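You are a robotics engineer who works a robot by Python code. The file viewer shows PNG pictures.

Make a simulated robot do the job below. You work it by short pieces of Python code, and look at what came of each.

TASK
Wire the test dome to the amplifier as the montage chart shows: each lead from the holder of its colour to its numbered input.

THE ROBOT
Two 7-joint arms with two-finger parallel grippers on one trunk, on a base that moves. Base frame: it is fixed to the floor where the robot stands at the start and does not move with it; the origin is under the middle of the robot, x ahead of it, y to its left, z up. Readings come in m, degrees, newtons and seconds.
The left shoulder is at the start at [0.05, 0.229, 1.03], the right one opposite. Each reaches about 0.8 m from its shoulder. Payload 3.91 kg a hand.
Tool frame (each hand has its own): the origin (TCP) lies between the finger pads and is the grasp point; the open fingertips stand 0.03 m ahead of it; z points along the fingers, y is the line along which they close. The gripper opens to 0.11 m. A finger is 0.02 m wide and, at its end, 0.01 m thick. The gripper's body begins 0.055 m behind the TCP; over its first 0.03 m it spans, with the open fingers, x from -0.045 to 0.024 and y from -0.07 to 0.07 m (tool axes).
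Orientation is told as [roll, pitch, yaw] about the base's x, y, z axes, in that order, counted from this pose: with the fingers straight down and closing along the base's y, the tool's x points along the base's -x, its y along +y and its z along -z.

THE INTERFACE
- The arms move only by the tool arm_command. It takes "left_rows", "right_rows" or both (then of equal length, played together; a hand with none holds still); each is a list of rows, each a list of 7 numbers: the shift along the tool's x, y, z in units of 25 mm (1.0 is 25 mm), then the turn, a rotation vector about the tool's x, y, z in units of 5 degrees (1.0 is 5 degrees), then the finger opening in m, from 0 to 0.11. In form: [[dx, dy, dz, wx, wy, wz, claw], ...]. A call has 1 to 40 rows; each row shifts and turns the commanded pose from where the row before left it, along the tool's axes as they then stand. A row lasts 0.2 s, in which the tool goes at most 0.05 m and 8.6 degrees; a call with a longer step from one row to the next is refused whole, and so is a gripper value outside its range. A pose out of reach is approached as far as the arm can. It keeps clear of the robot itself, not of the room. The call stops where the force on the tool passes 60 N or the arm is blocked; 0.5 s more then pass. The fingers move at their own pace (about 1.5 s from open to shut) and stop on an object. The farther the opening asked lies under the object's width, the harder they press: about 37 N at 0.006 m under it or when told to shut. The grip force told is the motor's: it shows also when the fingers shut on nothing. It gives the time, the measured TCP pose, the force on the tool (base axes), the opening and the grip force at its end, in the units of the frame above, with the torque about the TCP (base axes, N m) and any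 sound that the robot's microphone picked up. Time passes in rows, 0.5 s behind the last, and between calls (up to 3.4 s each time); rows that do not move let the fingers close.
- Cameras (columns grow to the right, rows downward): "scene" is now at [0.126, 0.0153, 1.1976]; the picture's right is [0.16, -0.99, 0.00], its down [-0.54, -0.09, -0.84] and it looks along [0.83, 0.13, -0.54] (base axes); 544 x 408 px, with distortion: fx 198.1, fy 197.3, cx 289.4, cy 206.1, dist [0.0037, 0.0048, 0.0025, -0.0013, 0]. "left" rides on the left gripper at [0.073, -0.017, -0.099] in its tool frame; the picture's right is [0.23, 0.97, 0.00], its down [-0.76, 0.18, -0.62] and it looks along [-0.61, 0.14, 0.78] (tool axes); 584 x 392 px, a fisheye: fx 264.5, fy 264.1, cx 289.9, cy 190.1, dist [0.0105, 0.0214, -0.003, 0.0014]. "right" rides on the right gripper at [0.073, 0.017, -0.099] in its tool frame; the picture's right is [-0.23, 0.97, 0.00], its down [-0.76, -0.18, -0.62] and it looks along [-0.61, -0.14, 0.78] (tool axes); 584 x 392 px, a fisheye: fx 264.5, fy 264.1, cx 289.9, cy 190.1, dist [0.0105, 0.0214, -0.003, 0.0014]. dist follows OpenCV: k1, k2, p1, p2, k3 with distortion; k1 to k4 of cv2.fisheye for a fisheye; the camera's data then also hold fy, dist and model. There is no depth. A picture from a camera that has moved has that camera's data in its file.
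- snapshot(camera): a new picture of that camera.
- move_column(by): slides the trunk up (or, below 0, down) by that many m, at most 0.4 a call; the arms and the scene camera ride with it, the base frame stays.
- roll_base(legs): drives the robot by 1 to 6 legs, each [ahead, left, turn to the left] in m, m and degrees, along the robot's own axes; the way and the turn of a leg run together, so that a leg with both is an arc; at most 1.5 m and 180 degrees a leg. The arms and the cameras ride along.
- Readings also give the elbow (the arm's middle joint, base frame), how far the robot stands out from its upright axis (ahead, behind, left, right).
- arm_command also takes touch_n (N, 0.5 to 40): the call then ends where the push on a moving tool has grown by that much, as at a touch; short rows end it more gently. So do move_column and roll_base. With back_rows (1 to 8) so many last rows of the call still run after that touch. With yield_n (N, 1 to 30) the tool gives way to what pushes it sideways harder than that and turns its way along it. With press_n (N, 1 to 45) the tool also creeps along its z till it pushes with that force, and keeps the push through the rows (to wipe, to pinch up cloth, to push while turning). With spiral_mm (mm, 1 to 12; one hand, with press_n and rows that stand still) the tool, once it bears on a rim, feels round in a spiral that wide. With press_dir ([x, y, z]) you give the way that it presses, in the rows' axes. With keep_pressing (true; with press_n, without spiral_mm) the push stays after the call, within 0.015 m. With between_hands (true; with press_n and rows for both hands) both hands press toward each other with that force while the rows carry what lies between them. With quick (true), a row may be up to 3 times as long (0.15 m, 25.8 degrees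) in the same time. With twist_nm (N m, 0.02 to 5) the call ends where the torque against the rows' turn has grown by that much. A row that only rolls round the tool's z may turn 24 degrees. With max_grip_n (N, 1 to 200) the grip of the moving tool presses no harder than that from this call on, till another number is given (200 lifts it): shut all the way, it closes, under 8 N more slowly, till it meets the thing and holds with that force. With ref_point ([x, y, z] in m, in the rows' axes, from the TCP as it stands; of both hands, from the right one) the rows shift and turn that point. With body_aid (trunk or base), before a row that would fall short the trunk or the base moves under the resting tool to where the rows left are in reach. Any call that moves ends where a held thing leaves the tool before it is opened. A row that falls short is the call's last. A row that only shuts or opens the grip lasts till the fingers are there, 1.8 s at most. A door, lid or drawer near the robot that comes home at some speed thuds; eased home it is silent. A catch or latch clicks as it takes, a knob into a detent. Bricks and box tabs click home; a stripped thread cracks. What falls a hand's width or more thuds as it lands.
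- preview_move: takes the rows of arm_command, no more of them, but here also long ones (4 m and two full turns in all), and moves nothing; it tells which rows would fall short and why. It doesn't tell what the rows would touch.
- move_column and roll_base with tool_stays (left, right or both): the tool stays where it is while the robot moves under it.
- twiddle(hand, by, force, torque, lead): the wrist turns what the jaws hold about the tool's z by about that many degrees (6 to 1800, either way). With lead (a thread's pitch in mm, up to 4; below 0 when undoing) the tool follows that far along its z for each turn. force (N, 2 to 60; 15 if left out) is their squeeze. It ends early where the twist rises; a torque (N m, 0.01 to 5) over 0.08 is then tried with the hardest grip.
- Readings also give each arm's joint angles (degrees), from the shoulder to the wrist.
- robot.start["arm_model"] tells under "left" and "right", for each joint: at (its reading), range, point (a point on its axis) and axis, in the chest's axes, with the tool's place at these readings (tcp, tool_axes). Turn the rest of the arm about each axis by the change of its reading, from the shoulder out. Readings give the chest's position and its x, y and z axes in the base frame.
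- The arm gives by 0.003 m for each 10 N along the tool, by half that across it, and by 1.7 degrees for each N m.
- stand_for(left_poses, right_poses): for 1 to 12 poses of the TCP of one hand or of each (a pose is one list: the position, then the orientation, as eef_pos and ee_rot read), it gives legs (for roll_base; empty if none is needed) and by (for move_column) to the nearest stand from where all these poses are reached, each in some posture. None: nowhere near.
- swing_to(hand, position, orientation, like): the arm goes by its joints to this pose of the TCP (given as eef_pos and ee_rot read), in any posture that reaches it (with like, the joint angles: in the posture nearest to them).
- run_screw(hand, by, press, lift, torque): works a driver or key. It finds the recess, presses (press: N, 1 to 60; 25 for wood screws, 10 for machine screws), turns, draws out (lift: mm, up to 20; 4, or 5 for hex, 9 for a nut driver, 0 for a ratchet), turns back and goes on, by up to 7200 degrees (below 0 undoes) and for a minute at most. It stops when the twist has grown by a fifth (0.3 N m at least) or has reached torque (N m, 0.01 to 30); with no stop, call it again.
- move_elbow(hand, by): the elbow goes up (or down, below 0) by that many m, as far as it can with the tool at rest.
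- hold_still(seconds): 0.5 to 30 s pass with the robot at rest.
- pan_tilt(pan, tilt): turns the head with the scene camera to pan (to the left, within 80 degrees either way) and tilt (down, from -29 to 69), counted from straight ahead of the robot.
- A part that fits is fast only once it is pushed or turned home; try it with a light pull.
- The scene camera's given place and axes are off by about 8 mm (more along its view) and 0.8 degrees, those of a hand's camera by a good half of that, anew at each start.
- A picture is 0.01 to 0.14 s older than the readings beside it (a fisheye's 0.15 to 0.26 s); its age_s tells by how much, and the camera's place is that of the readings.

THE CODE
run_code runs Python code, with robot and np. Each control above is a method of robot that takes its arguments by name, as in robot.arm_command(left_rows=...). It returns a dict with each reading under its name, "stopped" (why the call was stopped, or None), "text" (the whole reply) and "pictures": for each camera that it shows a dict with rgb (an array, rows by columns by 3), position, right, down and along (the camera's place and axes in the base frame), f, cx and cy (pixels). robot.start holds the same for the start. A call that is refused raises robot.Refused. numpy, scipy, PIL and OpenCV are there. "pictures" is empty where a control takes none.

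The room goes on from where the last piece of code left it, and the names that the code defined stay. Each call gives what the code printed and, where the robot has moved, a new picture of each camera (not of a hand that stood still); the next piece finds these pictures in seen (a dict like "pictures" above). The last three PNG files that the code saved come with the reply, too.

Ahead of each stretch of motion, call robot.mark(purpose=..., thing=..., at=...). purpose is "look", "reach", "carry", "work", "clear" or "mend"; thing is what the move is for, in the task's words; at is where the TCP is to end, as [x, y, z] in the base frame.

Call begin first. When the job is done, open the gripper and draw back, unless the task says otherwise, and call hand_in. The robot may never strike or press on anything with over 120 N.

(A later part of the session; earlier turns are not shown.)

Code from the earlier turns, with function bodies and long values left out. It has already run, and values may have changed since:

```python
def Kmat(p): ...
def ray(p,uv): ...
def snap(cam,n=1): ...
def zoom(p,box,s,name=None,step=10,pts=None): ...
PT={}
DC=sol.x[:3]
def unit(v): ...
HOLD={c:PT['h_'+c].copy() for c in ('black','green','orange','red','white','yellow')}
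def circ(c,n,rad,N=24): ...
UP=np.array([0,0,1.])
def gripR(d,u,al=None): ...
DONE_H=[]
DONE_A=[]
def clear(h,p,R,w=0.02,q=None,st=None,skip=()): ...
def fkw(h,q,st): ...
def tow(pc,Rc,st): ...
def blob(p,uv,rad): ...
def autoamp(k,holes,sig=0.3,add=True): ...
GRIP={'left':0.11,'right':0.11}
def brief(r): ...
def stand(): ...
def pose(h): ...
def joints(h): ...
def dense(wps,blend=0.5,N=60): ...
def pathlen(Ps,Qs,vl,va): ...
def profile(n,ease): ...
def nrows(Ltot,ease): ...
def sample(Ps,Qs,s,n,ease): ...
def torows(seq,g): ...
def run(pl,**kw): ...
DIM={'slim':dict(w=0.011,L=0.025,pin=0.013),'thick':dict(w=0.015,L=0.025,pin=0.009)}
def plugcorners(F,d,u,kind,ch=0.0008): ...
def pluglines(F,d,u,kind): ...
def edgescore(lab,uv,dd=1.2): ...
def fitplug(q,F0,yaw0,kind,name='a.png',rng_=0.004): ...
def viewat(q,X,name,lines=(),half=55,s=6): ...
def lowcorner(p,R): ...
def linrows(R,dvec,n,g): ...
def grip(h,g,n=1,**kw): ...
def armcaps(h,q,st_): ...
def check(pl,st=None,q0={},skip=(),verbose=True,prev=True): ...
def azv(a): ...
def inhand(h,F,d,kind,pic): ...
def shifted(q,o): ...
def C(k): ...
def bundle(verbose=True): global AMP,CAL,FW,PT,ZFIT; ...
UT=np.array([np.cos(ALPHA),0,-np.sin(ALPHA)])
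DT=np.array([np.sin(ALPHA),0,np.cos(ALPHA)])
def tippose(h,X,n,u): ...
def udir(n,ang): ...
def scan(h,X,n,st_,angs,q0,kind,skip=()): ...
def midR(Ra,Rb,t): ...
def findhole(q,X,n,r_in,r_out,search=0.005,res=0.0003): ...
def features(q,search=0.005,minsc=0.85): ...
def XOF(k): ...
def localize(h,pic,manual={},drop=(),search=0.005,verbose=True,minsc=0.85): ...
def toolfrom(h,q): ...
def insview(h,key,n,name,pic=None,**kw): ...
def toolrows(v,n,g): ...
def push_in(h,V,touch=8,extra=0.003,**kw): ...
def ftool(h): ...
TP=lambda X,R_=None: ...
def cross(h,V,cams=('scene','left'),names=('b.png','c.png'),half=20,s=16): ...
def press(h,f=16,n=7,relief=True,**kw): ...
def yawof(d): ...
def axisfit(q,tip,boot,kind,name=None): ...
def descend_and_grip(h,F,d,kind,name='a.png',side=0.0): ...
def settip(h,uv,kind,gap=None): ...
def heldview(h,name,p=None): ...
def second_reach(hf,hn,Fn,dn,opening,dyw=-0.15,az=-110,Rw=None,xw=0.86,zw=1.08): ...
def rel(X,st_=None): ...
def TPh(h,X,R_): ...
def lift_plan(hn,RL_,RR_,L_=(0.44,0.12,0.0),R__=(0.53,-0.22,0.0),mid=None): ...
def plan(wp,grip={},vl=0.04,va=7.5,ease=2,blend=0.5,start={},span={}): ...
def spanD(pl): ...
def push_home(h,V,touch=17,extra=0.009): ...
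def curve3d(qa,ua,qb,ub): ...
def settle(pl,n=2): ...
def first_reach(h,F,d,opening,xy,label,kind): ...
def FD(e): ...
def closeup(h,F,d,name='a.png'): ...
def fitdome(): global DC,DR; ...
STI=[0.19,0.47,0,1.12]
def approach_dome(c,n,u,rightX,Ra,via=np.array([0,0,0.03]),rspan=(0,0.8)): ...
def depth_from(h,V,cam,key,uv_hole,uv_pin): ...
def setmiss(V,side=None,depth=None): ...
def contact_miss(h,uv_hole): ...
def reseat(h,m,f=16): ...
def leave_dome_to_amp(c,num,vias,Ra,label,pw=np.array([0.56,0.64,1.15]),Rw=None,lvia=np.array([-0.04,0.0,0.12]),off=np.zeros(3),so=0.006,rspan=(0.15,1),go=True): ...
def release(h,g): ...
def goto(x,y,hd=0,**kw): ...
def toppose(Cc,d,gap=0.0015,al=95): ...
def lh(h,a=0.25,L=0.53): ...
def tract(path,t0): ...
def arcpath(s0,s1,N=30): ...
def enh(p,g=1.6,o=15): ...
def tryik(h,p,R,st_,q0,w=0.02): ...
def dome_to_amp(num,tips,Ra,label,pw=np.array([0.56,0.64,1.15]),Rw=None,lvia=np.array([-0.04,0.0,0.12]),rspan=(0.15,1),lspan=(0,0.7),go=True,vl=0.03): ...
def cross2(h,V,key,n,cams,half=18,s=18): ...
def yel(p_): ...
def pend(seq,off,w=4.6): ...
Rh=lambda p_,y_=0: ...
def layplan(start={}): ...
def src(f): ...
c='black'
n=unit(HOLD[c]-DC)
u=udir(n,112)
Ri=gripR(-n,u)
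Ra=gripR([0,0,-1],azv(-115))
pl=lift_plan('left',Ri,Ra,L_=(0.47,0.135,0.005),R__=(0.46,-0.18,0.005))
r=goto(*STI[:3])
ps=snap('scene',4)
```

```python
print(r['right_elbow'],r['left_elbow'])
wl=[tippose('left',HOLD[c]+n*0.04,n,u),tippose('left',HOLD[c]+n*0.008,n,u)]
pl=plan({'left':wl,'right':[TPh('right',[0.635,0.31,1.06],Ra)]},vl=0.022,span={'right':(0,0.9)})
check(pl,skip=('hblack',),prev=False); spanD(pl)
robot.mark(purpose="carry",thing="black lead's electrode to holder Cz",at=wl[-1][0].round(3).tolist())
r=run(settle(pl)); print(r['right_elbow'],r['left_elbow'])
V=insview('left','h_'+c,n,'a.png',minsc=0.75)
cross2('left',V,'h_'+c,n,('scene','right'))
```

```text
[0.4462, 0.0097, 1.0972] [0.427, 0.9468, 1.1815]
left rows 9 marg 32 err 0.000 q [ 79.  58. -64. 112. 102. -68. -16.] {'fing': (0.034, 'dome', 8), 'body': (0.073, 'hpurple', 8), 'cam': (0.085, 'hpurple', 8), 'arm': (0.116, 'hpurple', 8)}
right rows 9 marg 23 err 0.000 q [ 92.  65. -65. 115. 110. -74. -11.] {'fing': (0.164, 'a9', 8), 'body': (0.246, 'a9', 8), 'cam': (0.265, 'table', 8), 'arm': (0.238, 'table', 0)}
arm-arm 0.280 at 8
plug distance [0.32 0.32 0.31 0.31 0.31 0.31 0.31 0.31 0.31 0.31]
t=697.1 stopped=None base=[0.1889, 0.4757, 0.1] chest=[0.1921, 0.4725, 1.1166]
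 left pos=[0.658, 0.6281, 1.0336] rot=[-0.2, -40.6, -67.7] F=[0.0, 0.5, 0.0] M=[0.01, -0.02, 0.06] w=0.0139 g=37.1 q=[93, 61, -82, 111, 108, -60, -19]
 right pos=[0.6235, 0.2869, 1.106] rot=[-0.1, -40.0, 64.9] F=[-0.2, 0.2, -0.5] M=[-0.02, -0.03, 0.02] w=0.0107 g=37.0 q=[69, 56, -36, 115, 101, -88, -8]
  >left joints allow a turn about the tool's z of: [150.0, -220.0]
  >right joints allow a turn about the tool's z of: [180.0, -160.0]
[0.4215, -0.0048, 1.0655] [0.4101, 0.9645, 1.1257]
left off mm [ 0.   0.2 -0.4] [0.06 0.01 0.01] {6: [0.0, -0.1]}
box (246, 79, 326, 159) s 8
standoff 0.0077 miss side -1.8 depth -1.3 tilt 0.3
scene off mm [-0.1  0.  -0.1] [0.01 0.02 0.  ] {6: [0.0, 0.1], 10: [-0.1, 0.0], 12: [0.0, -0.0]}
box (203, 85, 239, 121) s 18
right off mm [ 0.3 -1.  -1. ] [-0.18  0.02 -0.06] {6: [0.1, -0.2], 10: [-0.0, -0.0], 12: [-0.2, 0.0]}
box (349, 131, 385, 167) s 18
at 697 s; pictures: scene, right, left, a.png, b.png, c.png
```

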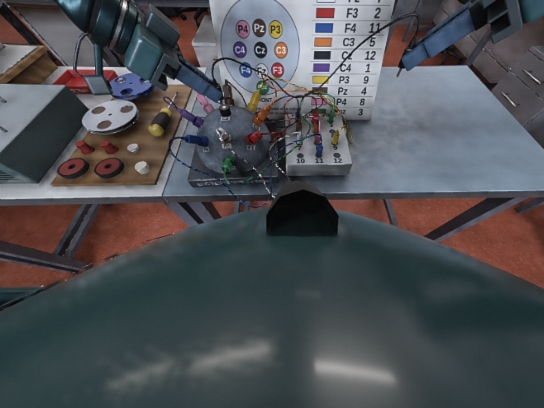

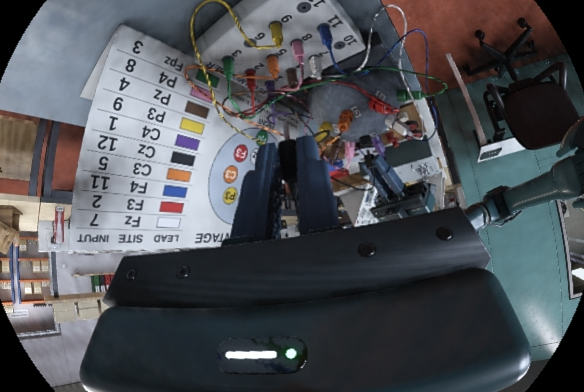

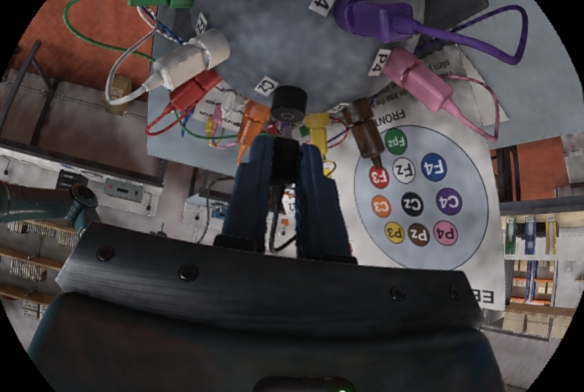

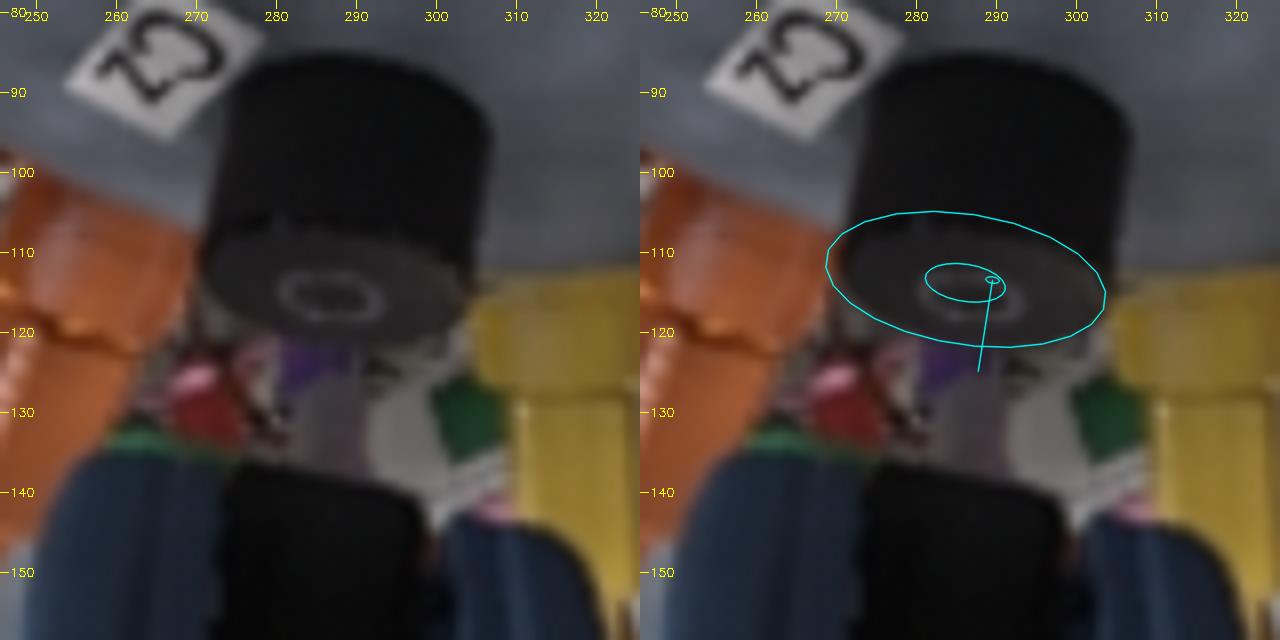

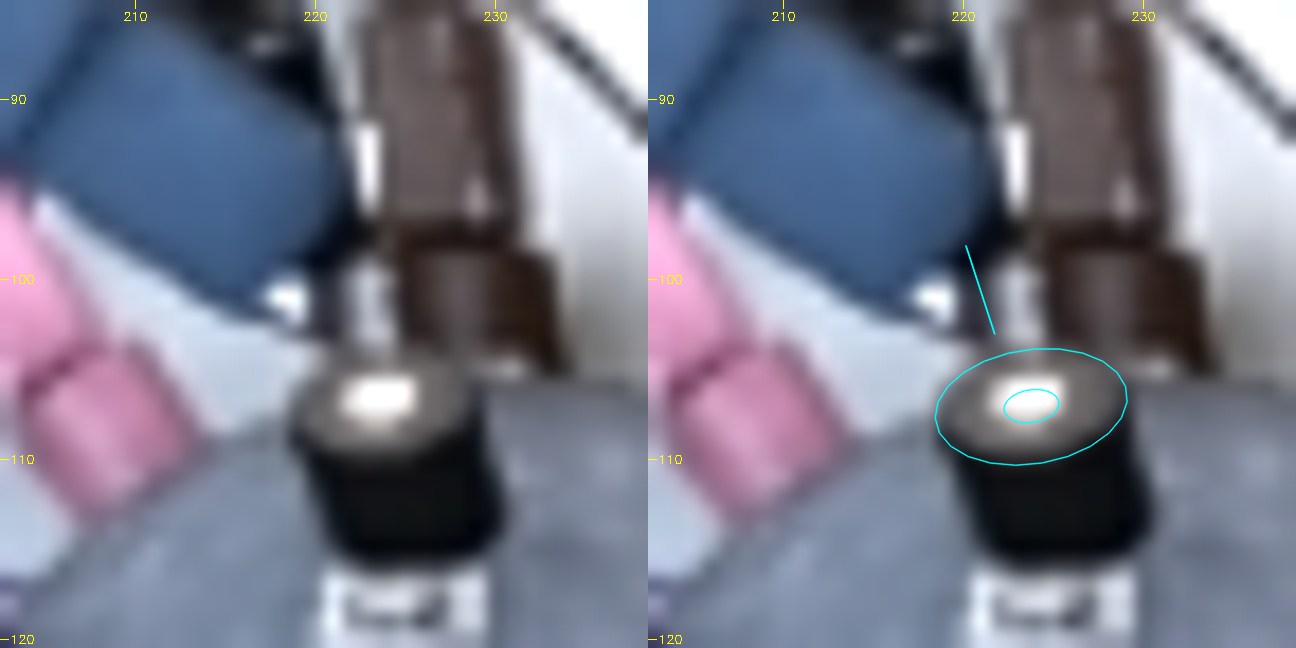

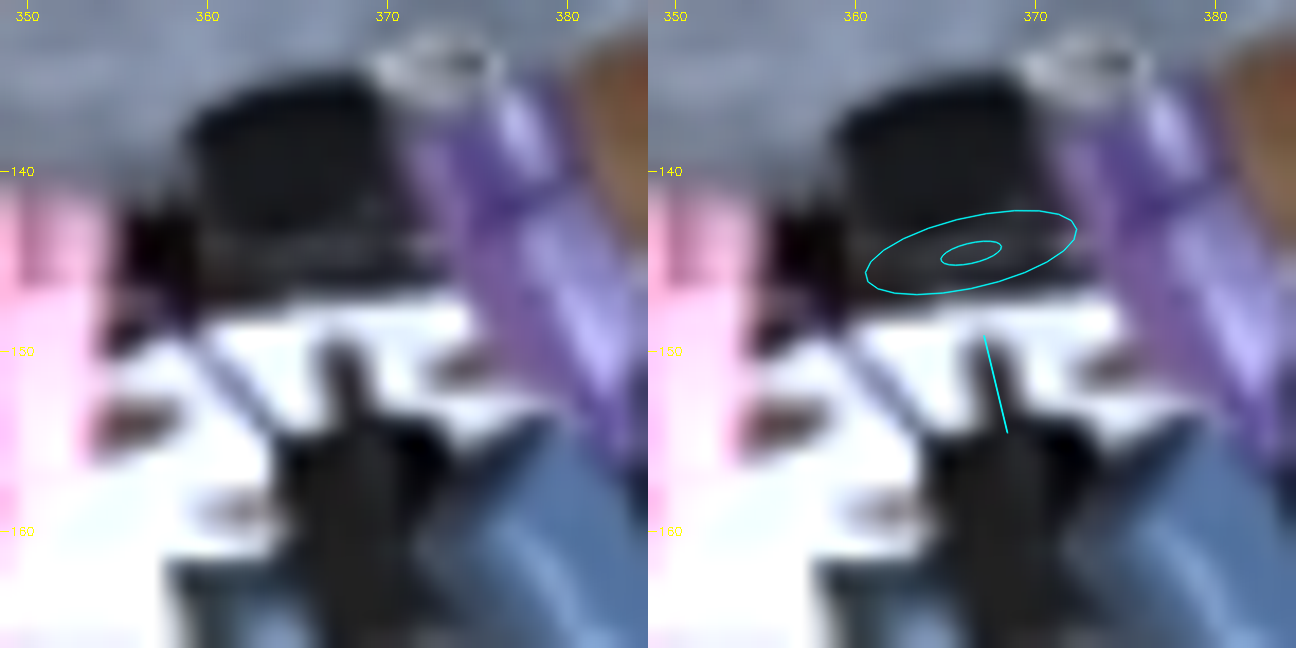

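```python
q=enh(snap('scene',14),1.8,0); zoom(q,(208,90,236,116),36,'a.png')
depth_from('left',V,'scene','h_'+c,(223.6,106.6),(221.0,102.3))
qq=V['q']; 
for dz in (0,0.0006,0.0012):
    X=HOLD[c]+n*dz; dr=ray(qq,(286.8,115.4)); X2=qq['position']+dr*((X-qq['position'])@n)/(dr@n); d_=V['R']@DT; s_=((X2-V['T'])@n)/(d_@n); m=V['R'].T@(X2-V['T']-d_*s_); print(dz,X2,'side %.1f depth %.1f'%(m[1]*1000,m@UT*1000))
```

```text
px/mm depth 0.51 side 0.02 -> depth -2.2 mm
0 [0.666  0.6039 0.9827] side -1.1 depth -3.2
0.0006 [0.6655 0.605  0.9833] side -1.2 depth -2.0
0.0012 [0.665  0.606  0.9838] side -1.3 depth -0.9
at 697 s; pictures: a.png
```

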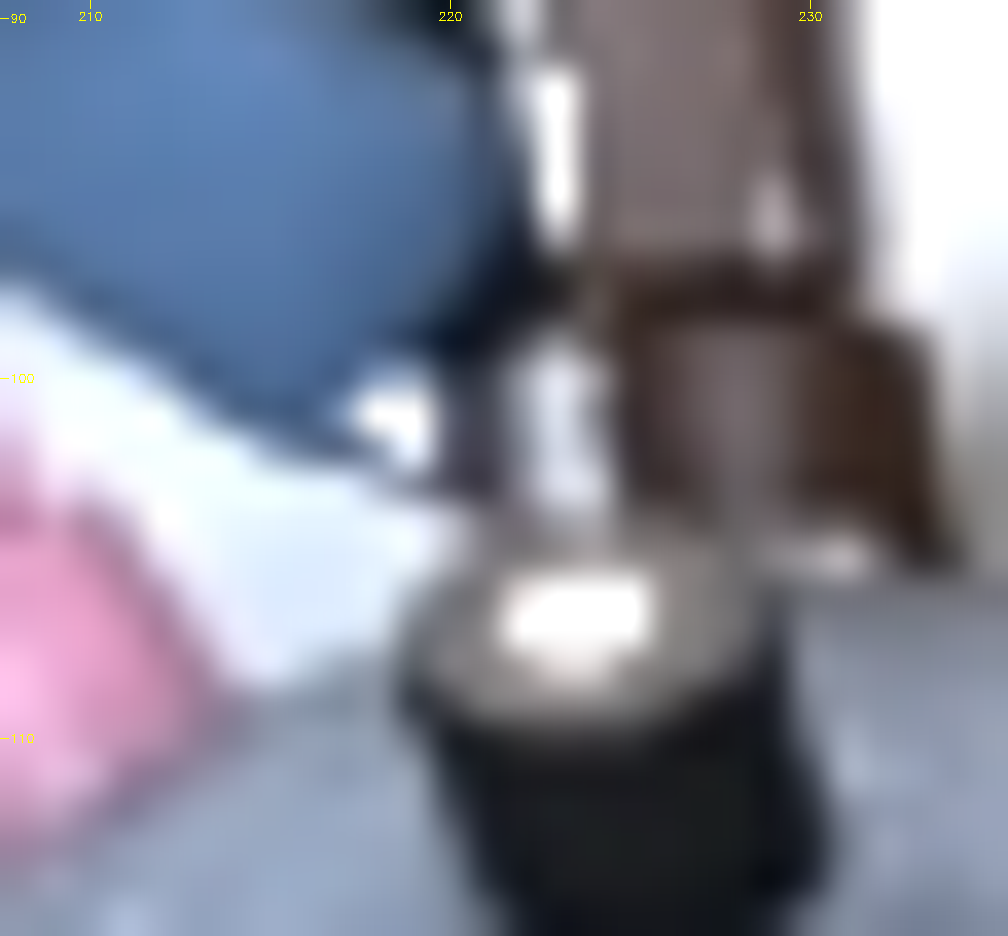

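```python
setmiss(V,side=-1.2,depth=-2.1); V['s']-=0.0006
robot.mark(purpose="work",thing="push black electrode into holder Cz",at=tippose('left',HOLD[c]-n*0.01,n,u)[0].round(3).tolist())
r=push_home('left',V,touch=16,extra=0.012)
V2=insview('left','h_'+c,n,'a.png',minsc=0.75,drop=('h_'+c,))
ps=snap('scene',4); zoom(enh(ps,1.2,0),(160,0,440,220),4,'b.png')
```

```text
t=701.5 stopped=stopped in row 19 (left hand): the force on the tool changed by as much as was asked; the commanded pose now lies on the row's line, as far along as the tool got base=[0.1889, 0.4757, 0.1] chest=[0.1917, 0.4726, 1.1165]
 left pos=[0.6571, 0.6261, 1.0156] rot=[-0.1, -41.0, -67.7] F=[-3.1, 2.5, 1.9] M=[0.07, 0.05, -0.01] w=0.0139 g=36.8 q=[91, 61, -82, 112, 106, -58, -19]
 right pos=[0.6232, 0.2871, 1.1065] rot=[-0.1, -40.0, 64.9] F=[-0.4, 0.8, -0.6] M=[0.01, 0.01, 0.01] w=0.0107 g=37.5 q=[69, 56, -36, 115, 101, -88, -7]
  >left joints allow a turn about the tool's z of: [150.0, -190.0]
  >heard: snap
  >stopped in row 19 (left hand): the force on the tool changed by as much as was asked; the commanded pose now lies on the row's line, as far along as the tool got
force along pin 2.0 side -1.9 depth 3.5
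left off mm [ 0.8  0.5 -0.7] [ 0.13 -0.01  0.13] {6: [0.2, -0.1]}
box (246, 91, 326, 171) s 8
standoff -0.0091 miss side -0.9 depth 1.2 tilt 0.6
at 701 s; pictures: scene, left, a.png, b.png
```

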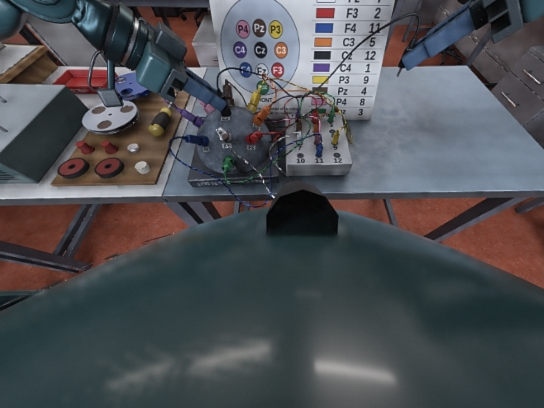

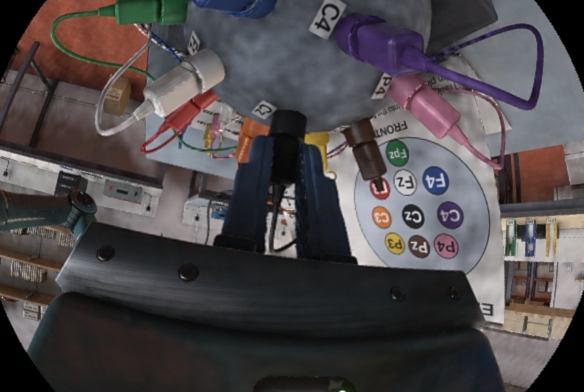

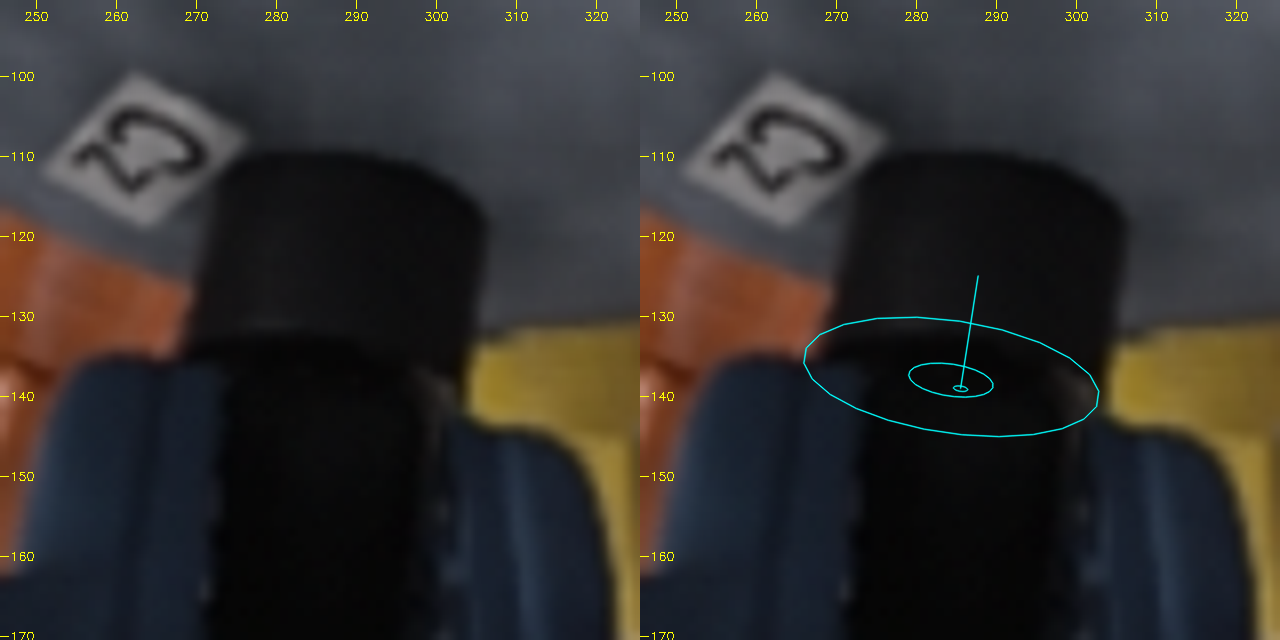

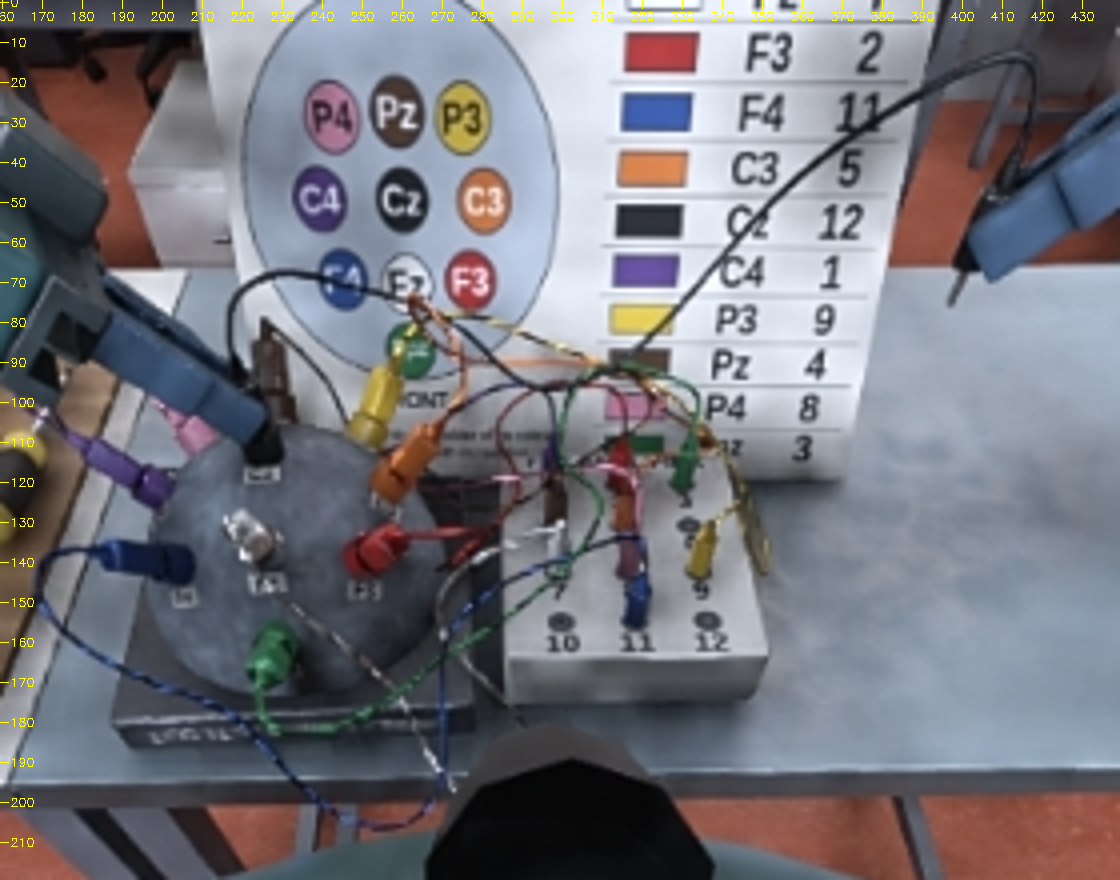

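```python
DONE_H.append('black')
tips=[(0.622,0.345,0.96),tuple(PT[12]+[0,0,0.02]),tuple(PT[12]+[0,0,0.008])]
pl=dome_to_amp(12,tips,Ra,'black',go=False,pw=np.array([0.56,0.76,1.15]),Rw=Ri,lvia=np.array([-0.04,0.07,0.09]),lspan=(0,1),rspan=(0.1,1),vl=0.026)
r=dome_to_amp(12,tips,Ra,'black',go=True,pw=np.array([0.56,0.76,1.15]),Rw=Ri,lvia=np.array([-0.04,0.07,0.09]),lspan=(0,1),rspan=(0.1,1),vl=0.026)
print(r['right_elbow'])
V=insview('right',12,UP,'a.png',minsc=0.8)
cross2('right',V,12,UP,('scene',))
```

```text
left rows 11 marg 28 err 0.000 q [ 92.  82. -56. 113. 126. -87. -26.] {'fing': (-0.01, 'hblack', 0), 'body': (0.061, 'hpurple', 0), 'cam': (0.079, 'hpurple', 0), 'arm': (0.106, 'hpurple', 0)}
right rows 11 marg 20 err 0.000 q [ 63.  60. -64. 124.  84. -60.  -5.] {'fing': (0.024, 'a9', 10), 'body': (0.089, 'amp', 10), 'cam': (0.106, 'table', 10), 'arm': (0.138, 'amp', 10)}
arm-arm 0.290 at 0
preview: every row is in reach
t=702.4 stopped=None base=[0.1889, 0.4757, 0.1] chest=[0.1921, 0.4725, 1.1166]
 left pos=[0.657, 0.6261, 1.0156] rot=[-0.2, -40.9, -67.7] F=[0.2, 0.4, -0.3] M=[0.01, 0.02, -0.01] w=0.0257 g=0.0 q=[91, 61, -82, 112, 106, -58, -19]
 right pos=[0.6236, 0.287, 1.1063] rot=[-0.1, -40.2, 65.0] F=[0.8, 0.3, -0.4] M=[0.0, -0.01, 0.01] w=0.0107 g=36.9 q=[69, 56, -36, 115, 101, -88, -7]
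  >left joints allow a turn about the tool's z of: [150.0, -190.0]
t=705.1 stopped=None base=[0.1889, 0.4757, 0.1] chest=[0.1922, 0.4725, 1.1166]
 left pos=[0.5619, 0.7597, 1.1495] rot=[-0.7, -39.9, -67.8] F=[-0.4, -0.1, -0.2] M=[-0.01, 0.04, -0.02] w=0.0257 g=0.1 q=[102, 82, -67, 113, 127, -86, -27]
 right pos=[0.6173, 0.3448, 0.9458] rot=[-0.1, -40.2, 65.0] F=[0.4, 0.2, 1.6] M=[0.0, 0.0, 0.0] w=0.0107 g=37.0 q=[48, 54, -46, 124, 79, -70, -7]
  >left joints allow a turn about the tool's z of: [140.0, -200.0]
  >right joints allow a turn about the tool's z of: [180.0, -160.0]
[0.4014, 0.0017, 0.993]
right off mm [-0.6 -2.4 -1.7] [-0.09  0.08 -0.02] {6: [-0.2, -0.1], 10: [0.2, 0.1], 12: [-0.1, -0.2]}
box (245, 76, 325, 156) s 8
standoff 0.0061 miss side 2.3 depth -1.3 tilt 0.2
scene off mm [-0.1  0.1 -0.1] [0.01 0.03 0.  ] {6: [0.0, 0.1], 10: [-0.0, -0.0]}
box (319, 134, 355, 170) s 18
at 705 s; pictures: scene, right, left, a.png, b.png
```

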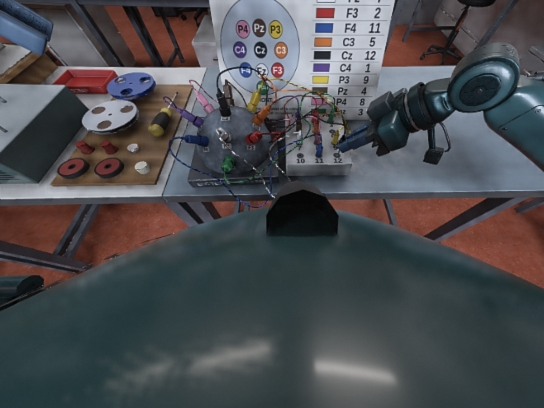

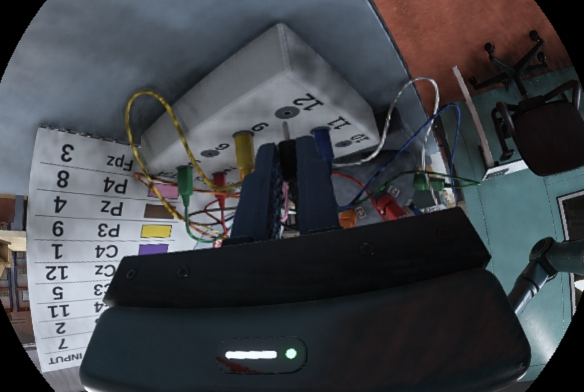

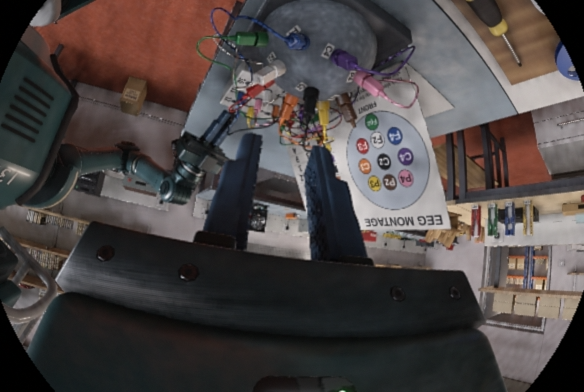

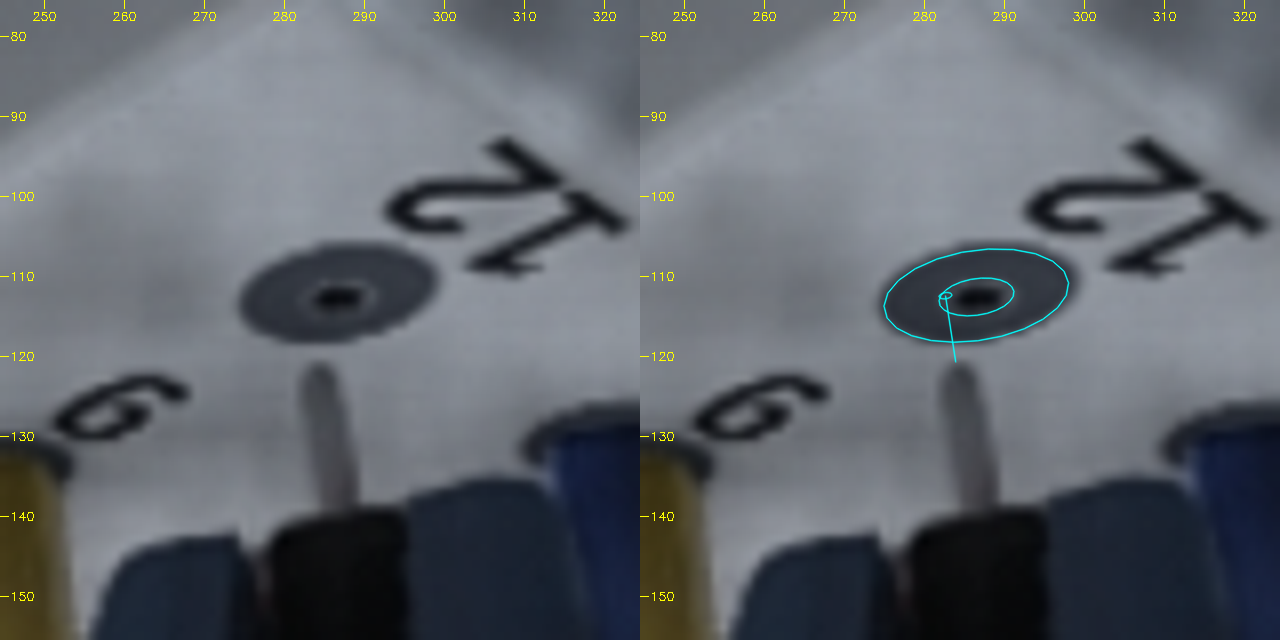

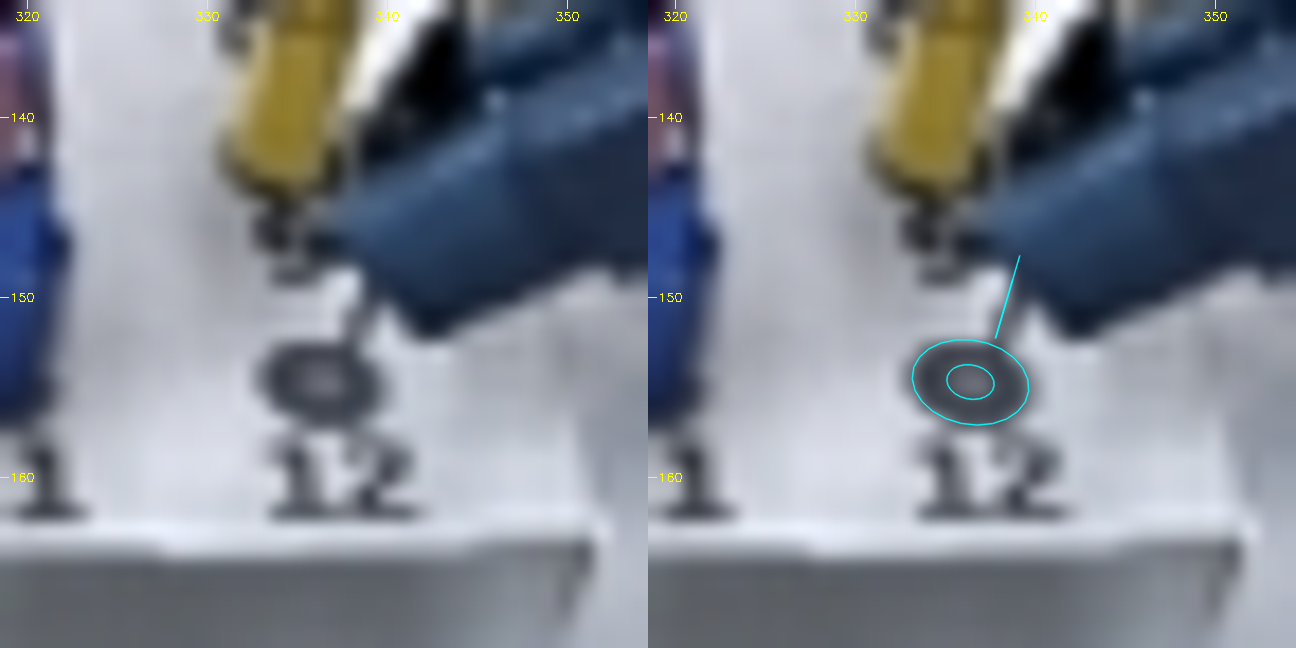

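```python
setmiss(V,side=2.3,depth=-1.6)
robot.mark(purpose="work",thing="push black plug into input 12",at=TPh('right',PT[12]-[0,0,0.014],Ra)[0].round(3).tolist())
r=push_home('right',V,touch=16,extra=0.012)
V2=insview('right',12,UP,'a.png',minsc=0.8,drop=(12,))
```

```text
t=709.6 stopped=stopped in row 20 (right hand): the force on the tool changed by as much as was asked; the commanded pose now lies on the row's line, as far along as the tool got base=[0.1889, 0.4757, 0.1] chest=[0.1918, 0.4724, 1.1165]
 left pos=[0.5618, 0.7595, 1.1496] rot=[-0.7, -39.9, -67.8] F=[-0.4, 0.4, 0.3] M=[0.0, -0.02, 0.02] w=0.0257 g=0.0 q=[102, 82, -67, 113, 127, -86, -27]
 right pos=[0.6161, 0.3479, 0.9262] rot=[-0.1, -40.2, 65.0] F=[-1.8, -0.4, 3.2] M=[0.02, 0.01, 0.05] w=0.0107 g=37.4 q=[46, 53, -47, 124, 76, -68, -8]
  >right joints allow a turn about the tool's z of: [200.0, -160.0]
  >heard: snap
  >stopped in row 20 (right hand): the force on the tool changed by as much as was asked; the commanded pose now lies on the row's line, as far along as the tool got
force along pin 3.2 side 1.5 depth 1.1
right off mm [ 0.1 -2.2 -2.3] [-0.13  0.09 -0.08] {6: [-0.3, -0.2], 10: [0.1, -0.1]}
box (245, 90, 325, 170) s 8
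standoff -0.0145 miss side 0.1 depth 1.1 tilt 0.0
at 710 s; pictures: scene, right, a.png
```

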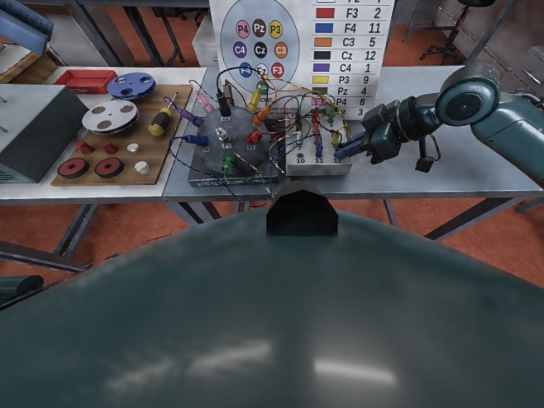

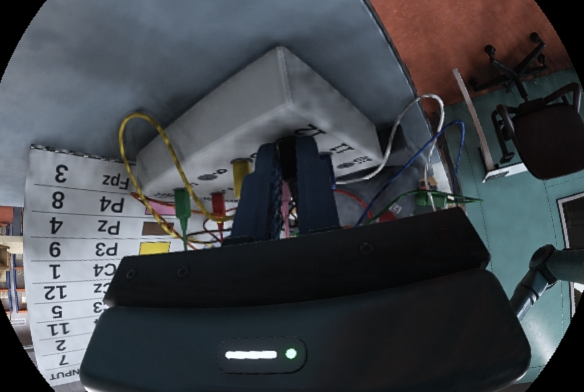

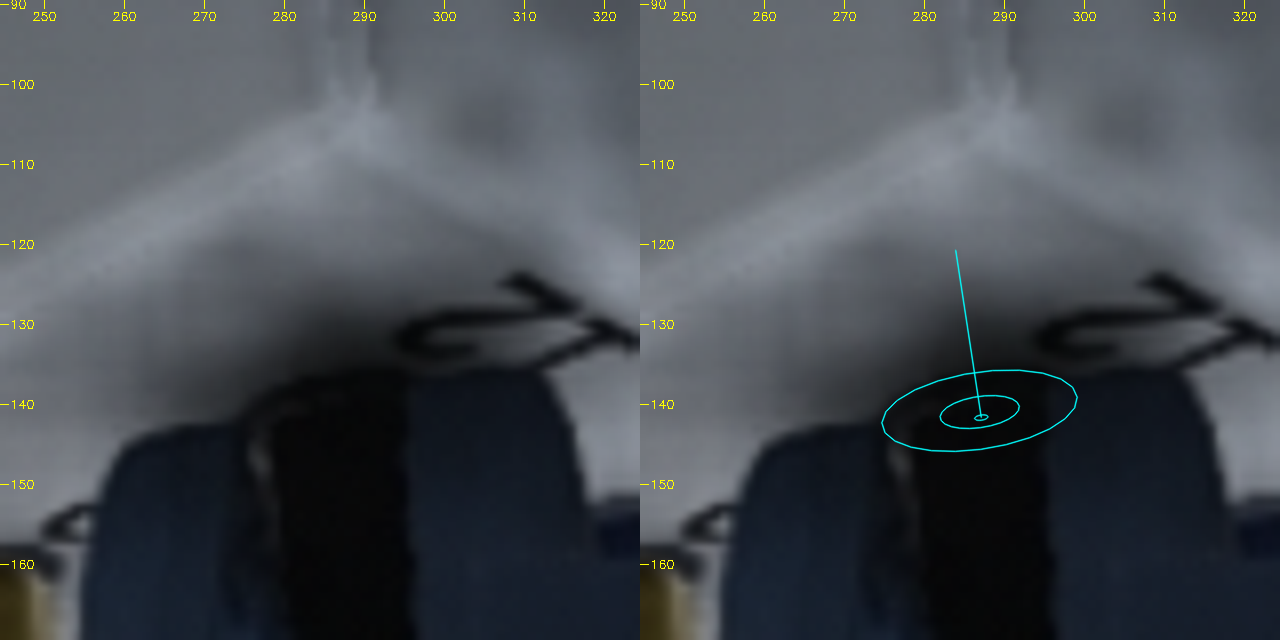

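```python
DONE_A.append(12)
robot.mark(purpose="clear",thing="black lead's plug",at=[0.57,0.21,1.06])
r=brief(robot.arm_command(right_rows=toolrows(-DT*0.001,1,0.0)+[[0,0,0,0,0,0,0.022]])); GRIP['right']=0.022
p,R=pose('right'); Re=gripR([0,0,-1],azv(-115),np.radians(30))
pl=plan({'right':[(p-R[:,2]*0.05+[0,0,0.012],R),(np.array([0.57,0.21,1.06]),Re)]},grip={'right':0.022},vl=0.03)
for row in pl['rows']['right_rows'][4:]: row[6]=0.05
pl['rows']['left_rows']=[[0,0,0,0,0,0,0.05] for _ in pl['rows']['right_rows']]
r=run(settle(pl,1))
ps=snap('scene',8); pl_=snap('left',6); pr=snap('right',6)
zoom(enh(ps,1.25,0),(155,55,365,215),6,'a.png'); zoom(enh(pl_,1.4,0),(170,0,430,160),5,'b.png'); zoom(enh(pr,1.4,0),(170,0,460,200),4,'c.png')
```

```text
t=710.3 stopped=None base=[0.1889, 0.4757, 0.1] chest=[0.1921, 0.4724, 1.1166]
 left pos=[0.5621, 0.7594, 1.1495] rot=[-0.7, -39.9, -67.8] F=[-1.0, -0.1, 0.0] M=[0.01, -0.04, -0.06] w=0.0257 g=0.1 q=[102, 82, -67, 113, 127, -86, -27]
 right pos=[0.6168, 0.3478, 0.9268] rot=[-0.1, -40.1, 65.0] F=[0.9, -0.1, -0.2] M=[-0.02, 0.03, -0.02] w=0.0219 g=0.0 q=[46, 53, -47, 123, 76, -68, -7]
  >right joints allow a turn about the tool's z of: [200.0, -160.0]
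t=712.6 stopped=None base=[0.1889, 0.4757, 0.1] chest=[0.1921, 0.4725, 1.1166]
 left pos=[0.5621, 0.7595, 1.1495] rot=[-0.7, -39.9, -67.8] F=[0.2, 1.2, 0.3] M=[0.02, 0.0, -0.02] w=0.0496 g=0.0 q=[102, 82, -67, 113, 127, -86, -27]
 right pos=[0.5681, 0.2133, 1.0578] rot=[0.1, -29.9, 64.7] F=[0.3, 0.4, -0.6] M=[0.02, 0.0, -0.01] w=0.0498 g=0.1 q=[57, 74, -30, 123, 107, -89, -16]
  >left joints allow a turn about the tool's z of: [140.0, -200.0]
  >right joints allow a turn about the tool's z of: [190.0, -160.0]
at 713 s; pictures: scene, right, left, a.png, b.png, c.png
```

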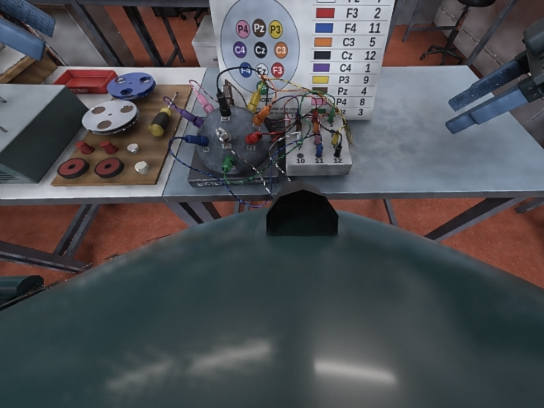

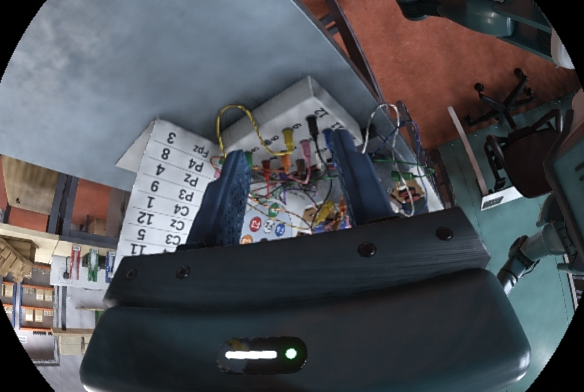

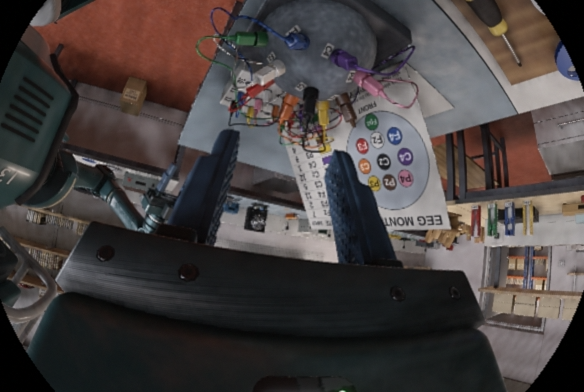

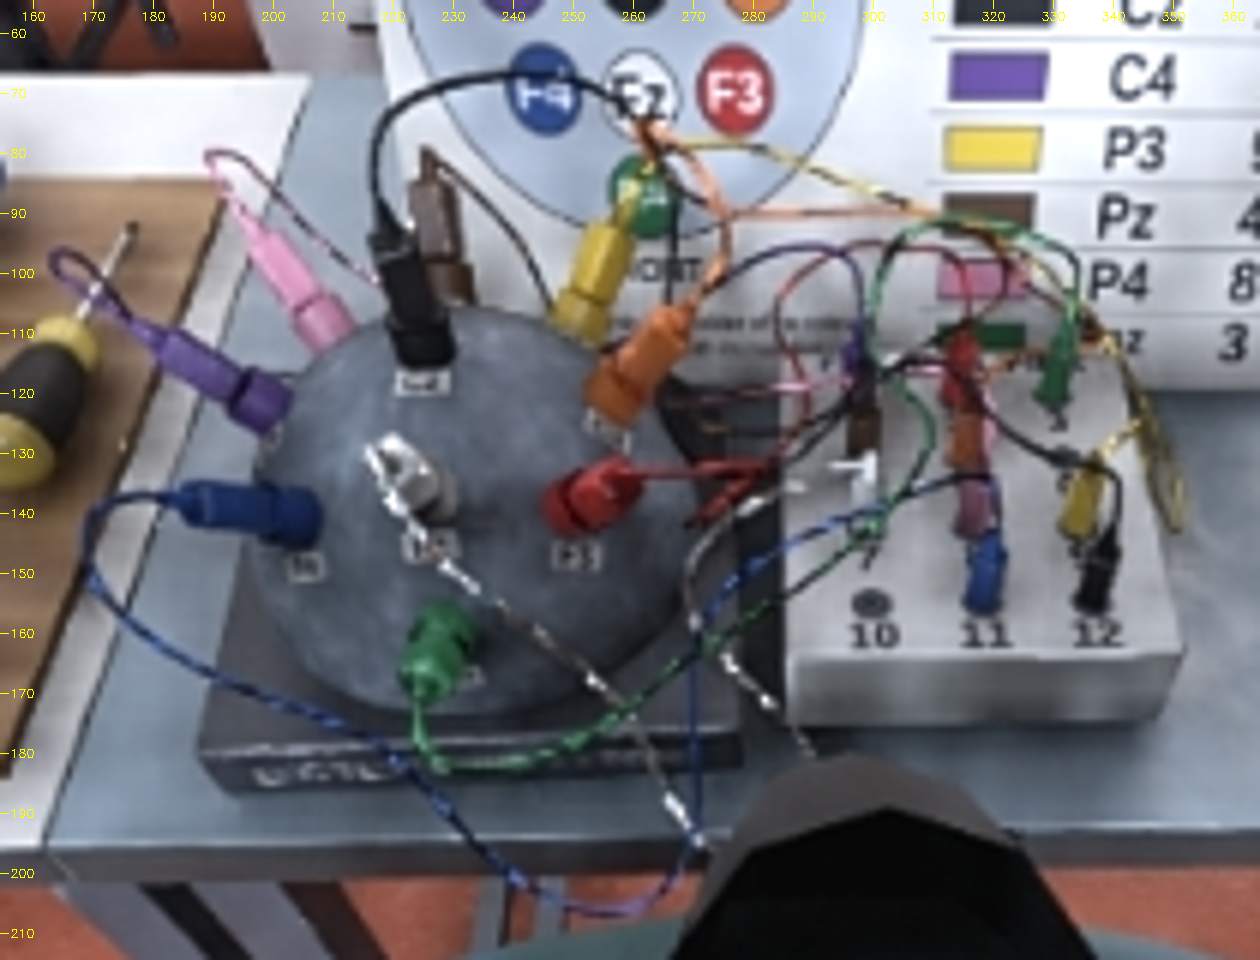

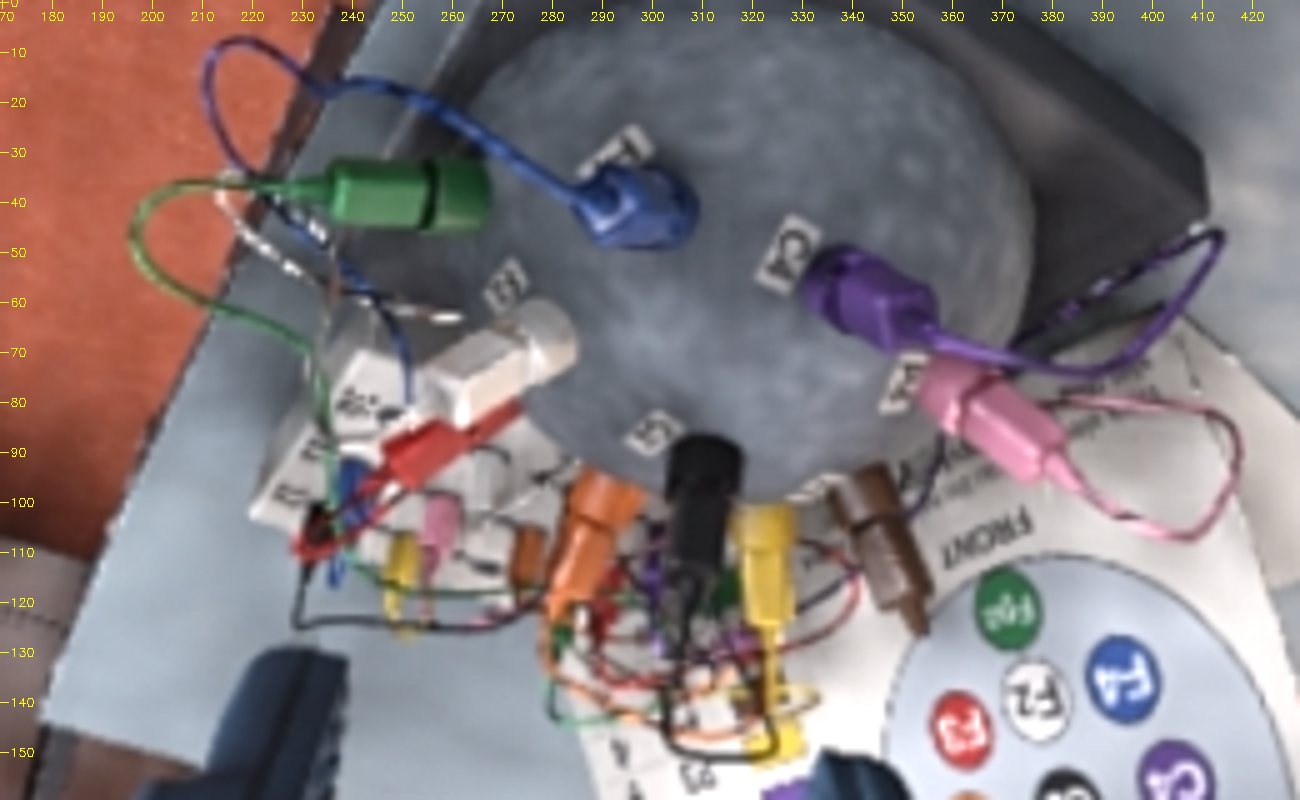

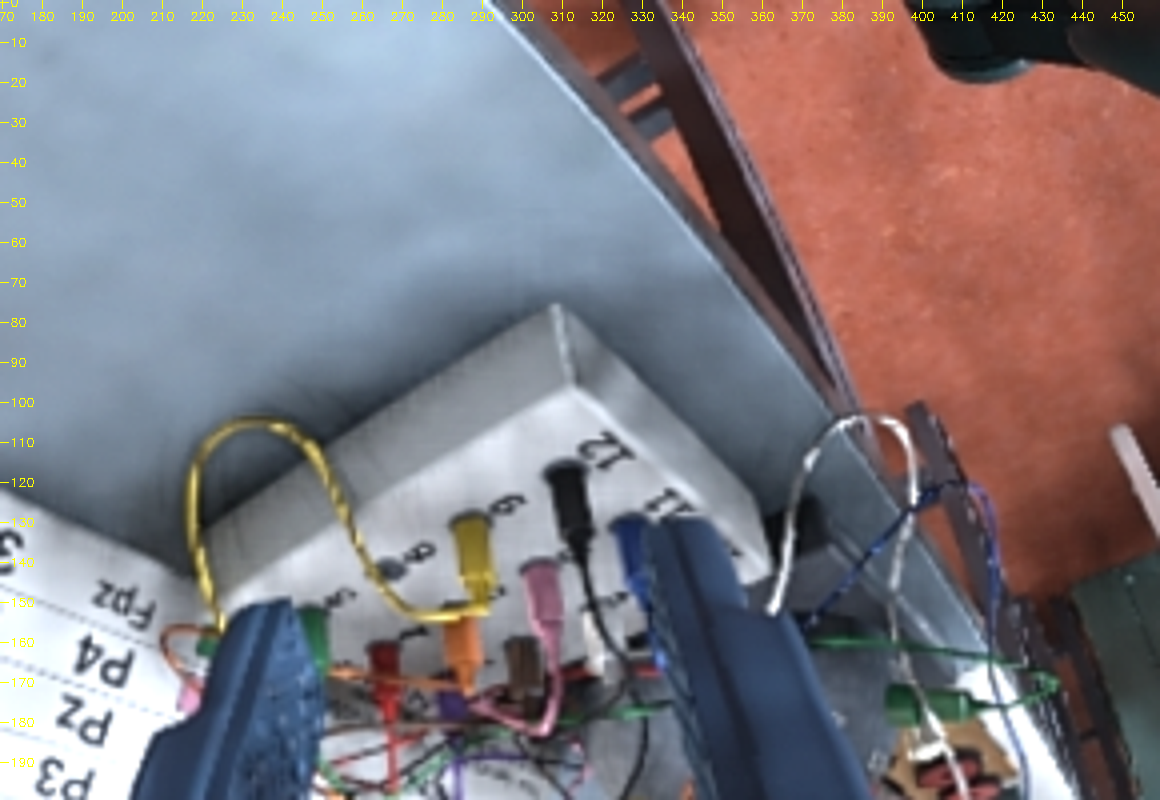

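```python
qs,_,_=localize('scene',ps); ql,_,_=localize('left',pl_); qr,_,_=localize('right',pr)
def outl(X,n_,kind):
    L=DIM[kind]['L']; rr=DIM[kind]['w']/2
    return [circ(X,n_,rr),circ(X+n_*L,n_,rr),np.array([X+n_*L,X+n_*(L+0.012)])]
LD=sum([outl(HOLD[k],unit(HOLD[k]-DC),'thick') for k in HOLD],[])
LA=sum([outl(PT[k],UP,'slim') for k in DONE_A],[])
viewat(enh(ql,1.4,0),DC+[0,0,0.08],'a.png',LD,half=80,s=5)
viewat(enh(qr,1.4,0),PT[8]+[0,0,0.01],'b.png',LA,half=50,s=7)
viewat(enh(qs,1.25,0),np.array([0.68,0.52,0.93]),'c.png',LD+LA,half=90,s=4)
print(sorted(DONE_A),DONE_H)
```

```text
scene off mm [-0.   0.1 -0. ] [0.01 0.01 0.01] {10: [-0.0, 0.0]}
left off mm [ 0.2  0.2 -0.2] [ 0.07 -0.01  0.06] {6: [0.1, -0.1]}
right off mm [ 0.1 -0.9 -1.1] [-0.2   0.07 -0.08] {6: [-0.2, -0.3]}
box (230, 5, 390, 165) s 5
box (255, 97, 355, 197) s 7
box (179, 34, 359, 214) s 4
[1, 2, 3, 4, 5, 7, 8, 9, 11, 12] ['red', 'purple', 'pink', 'brown', 'orange', 'white', 'yellow', 'blue', 'green', 'black']
at 713 s; pictures: a.png, b.png, c.png
```

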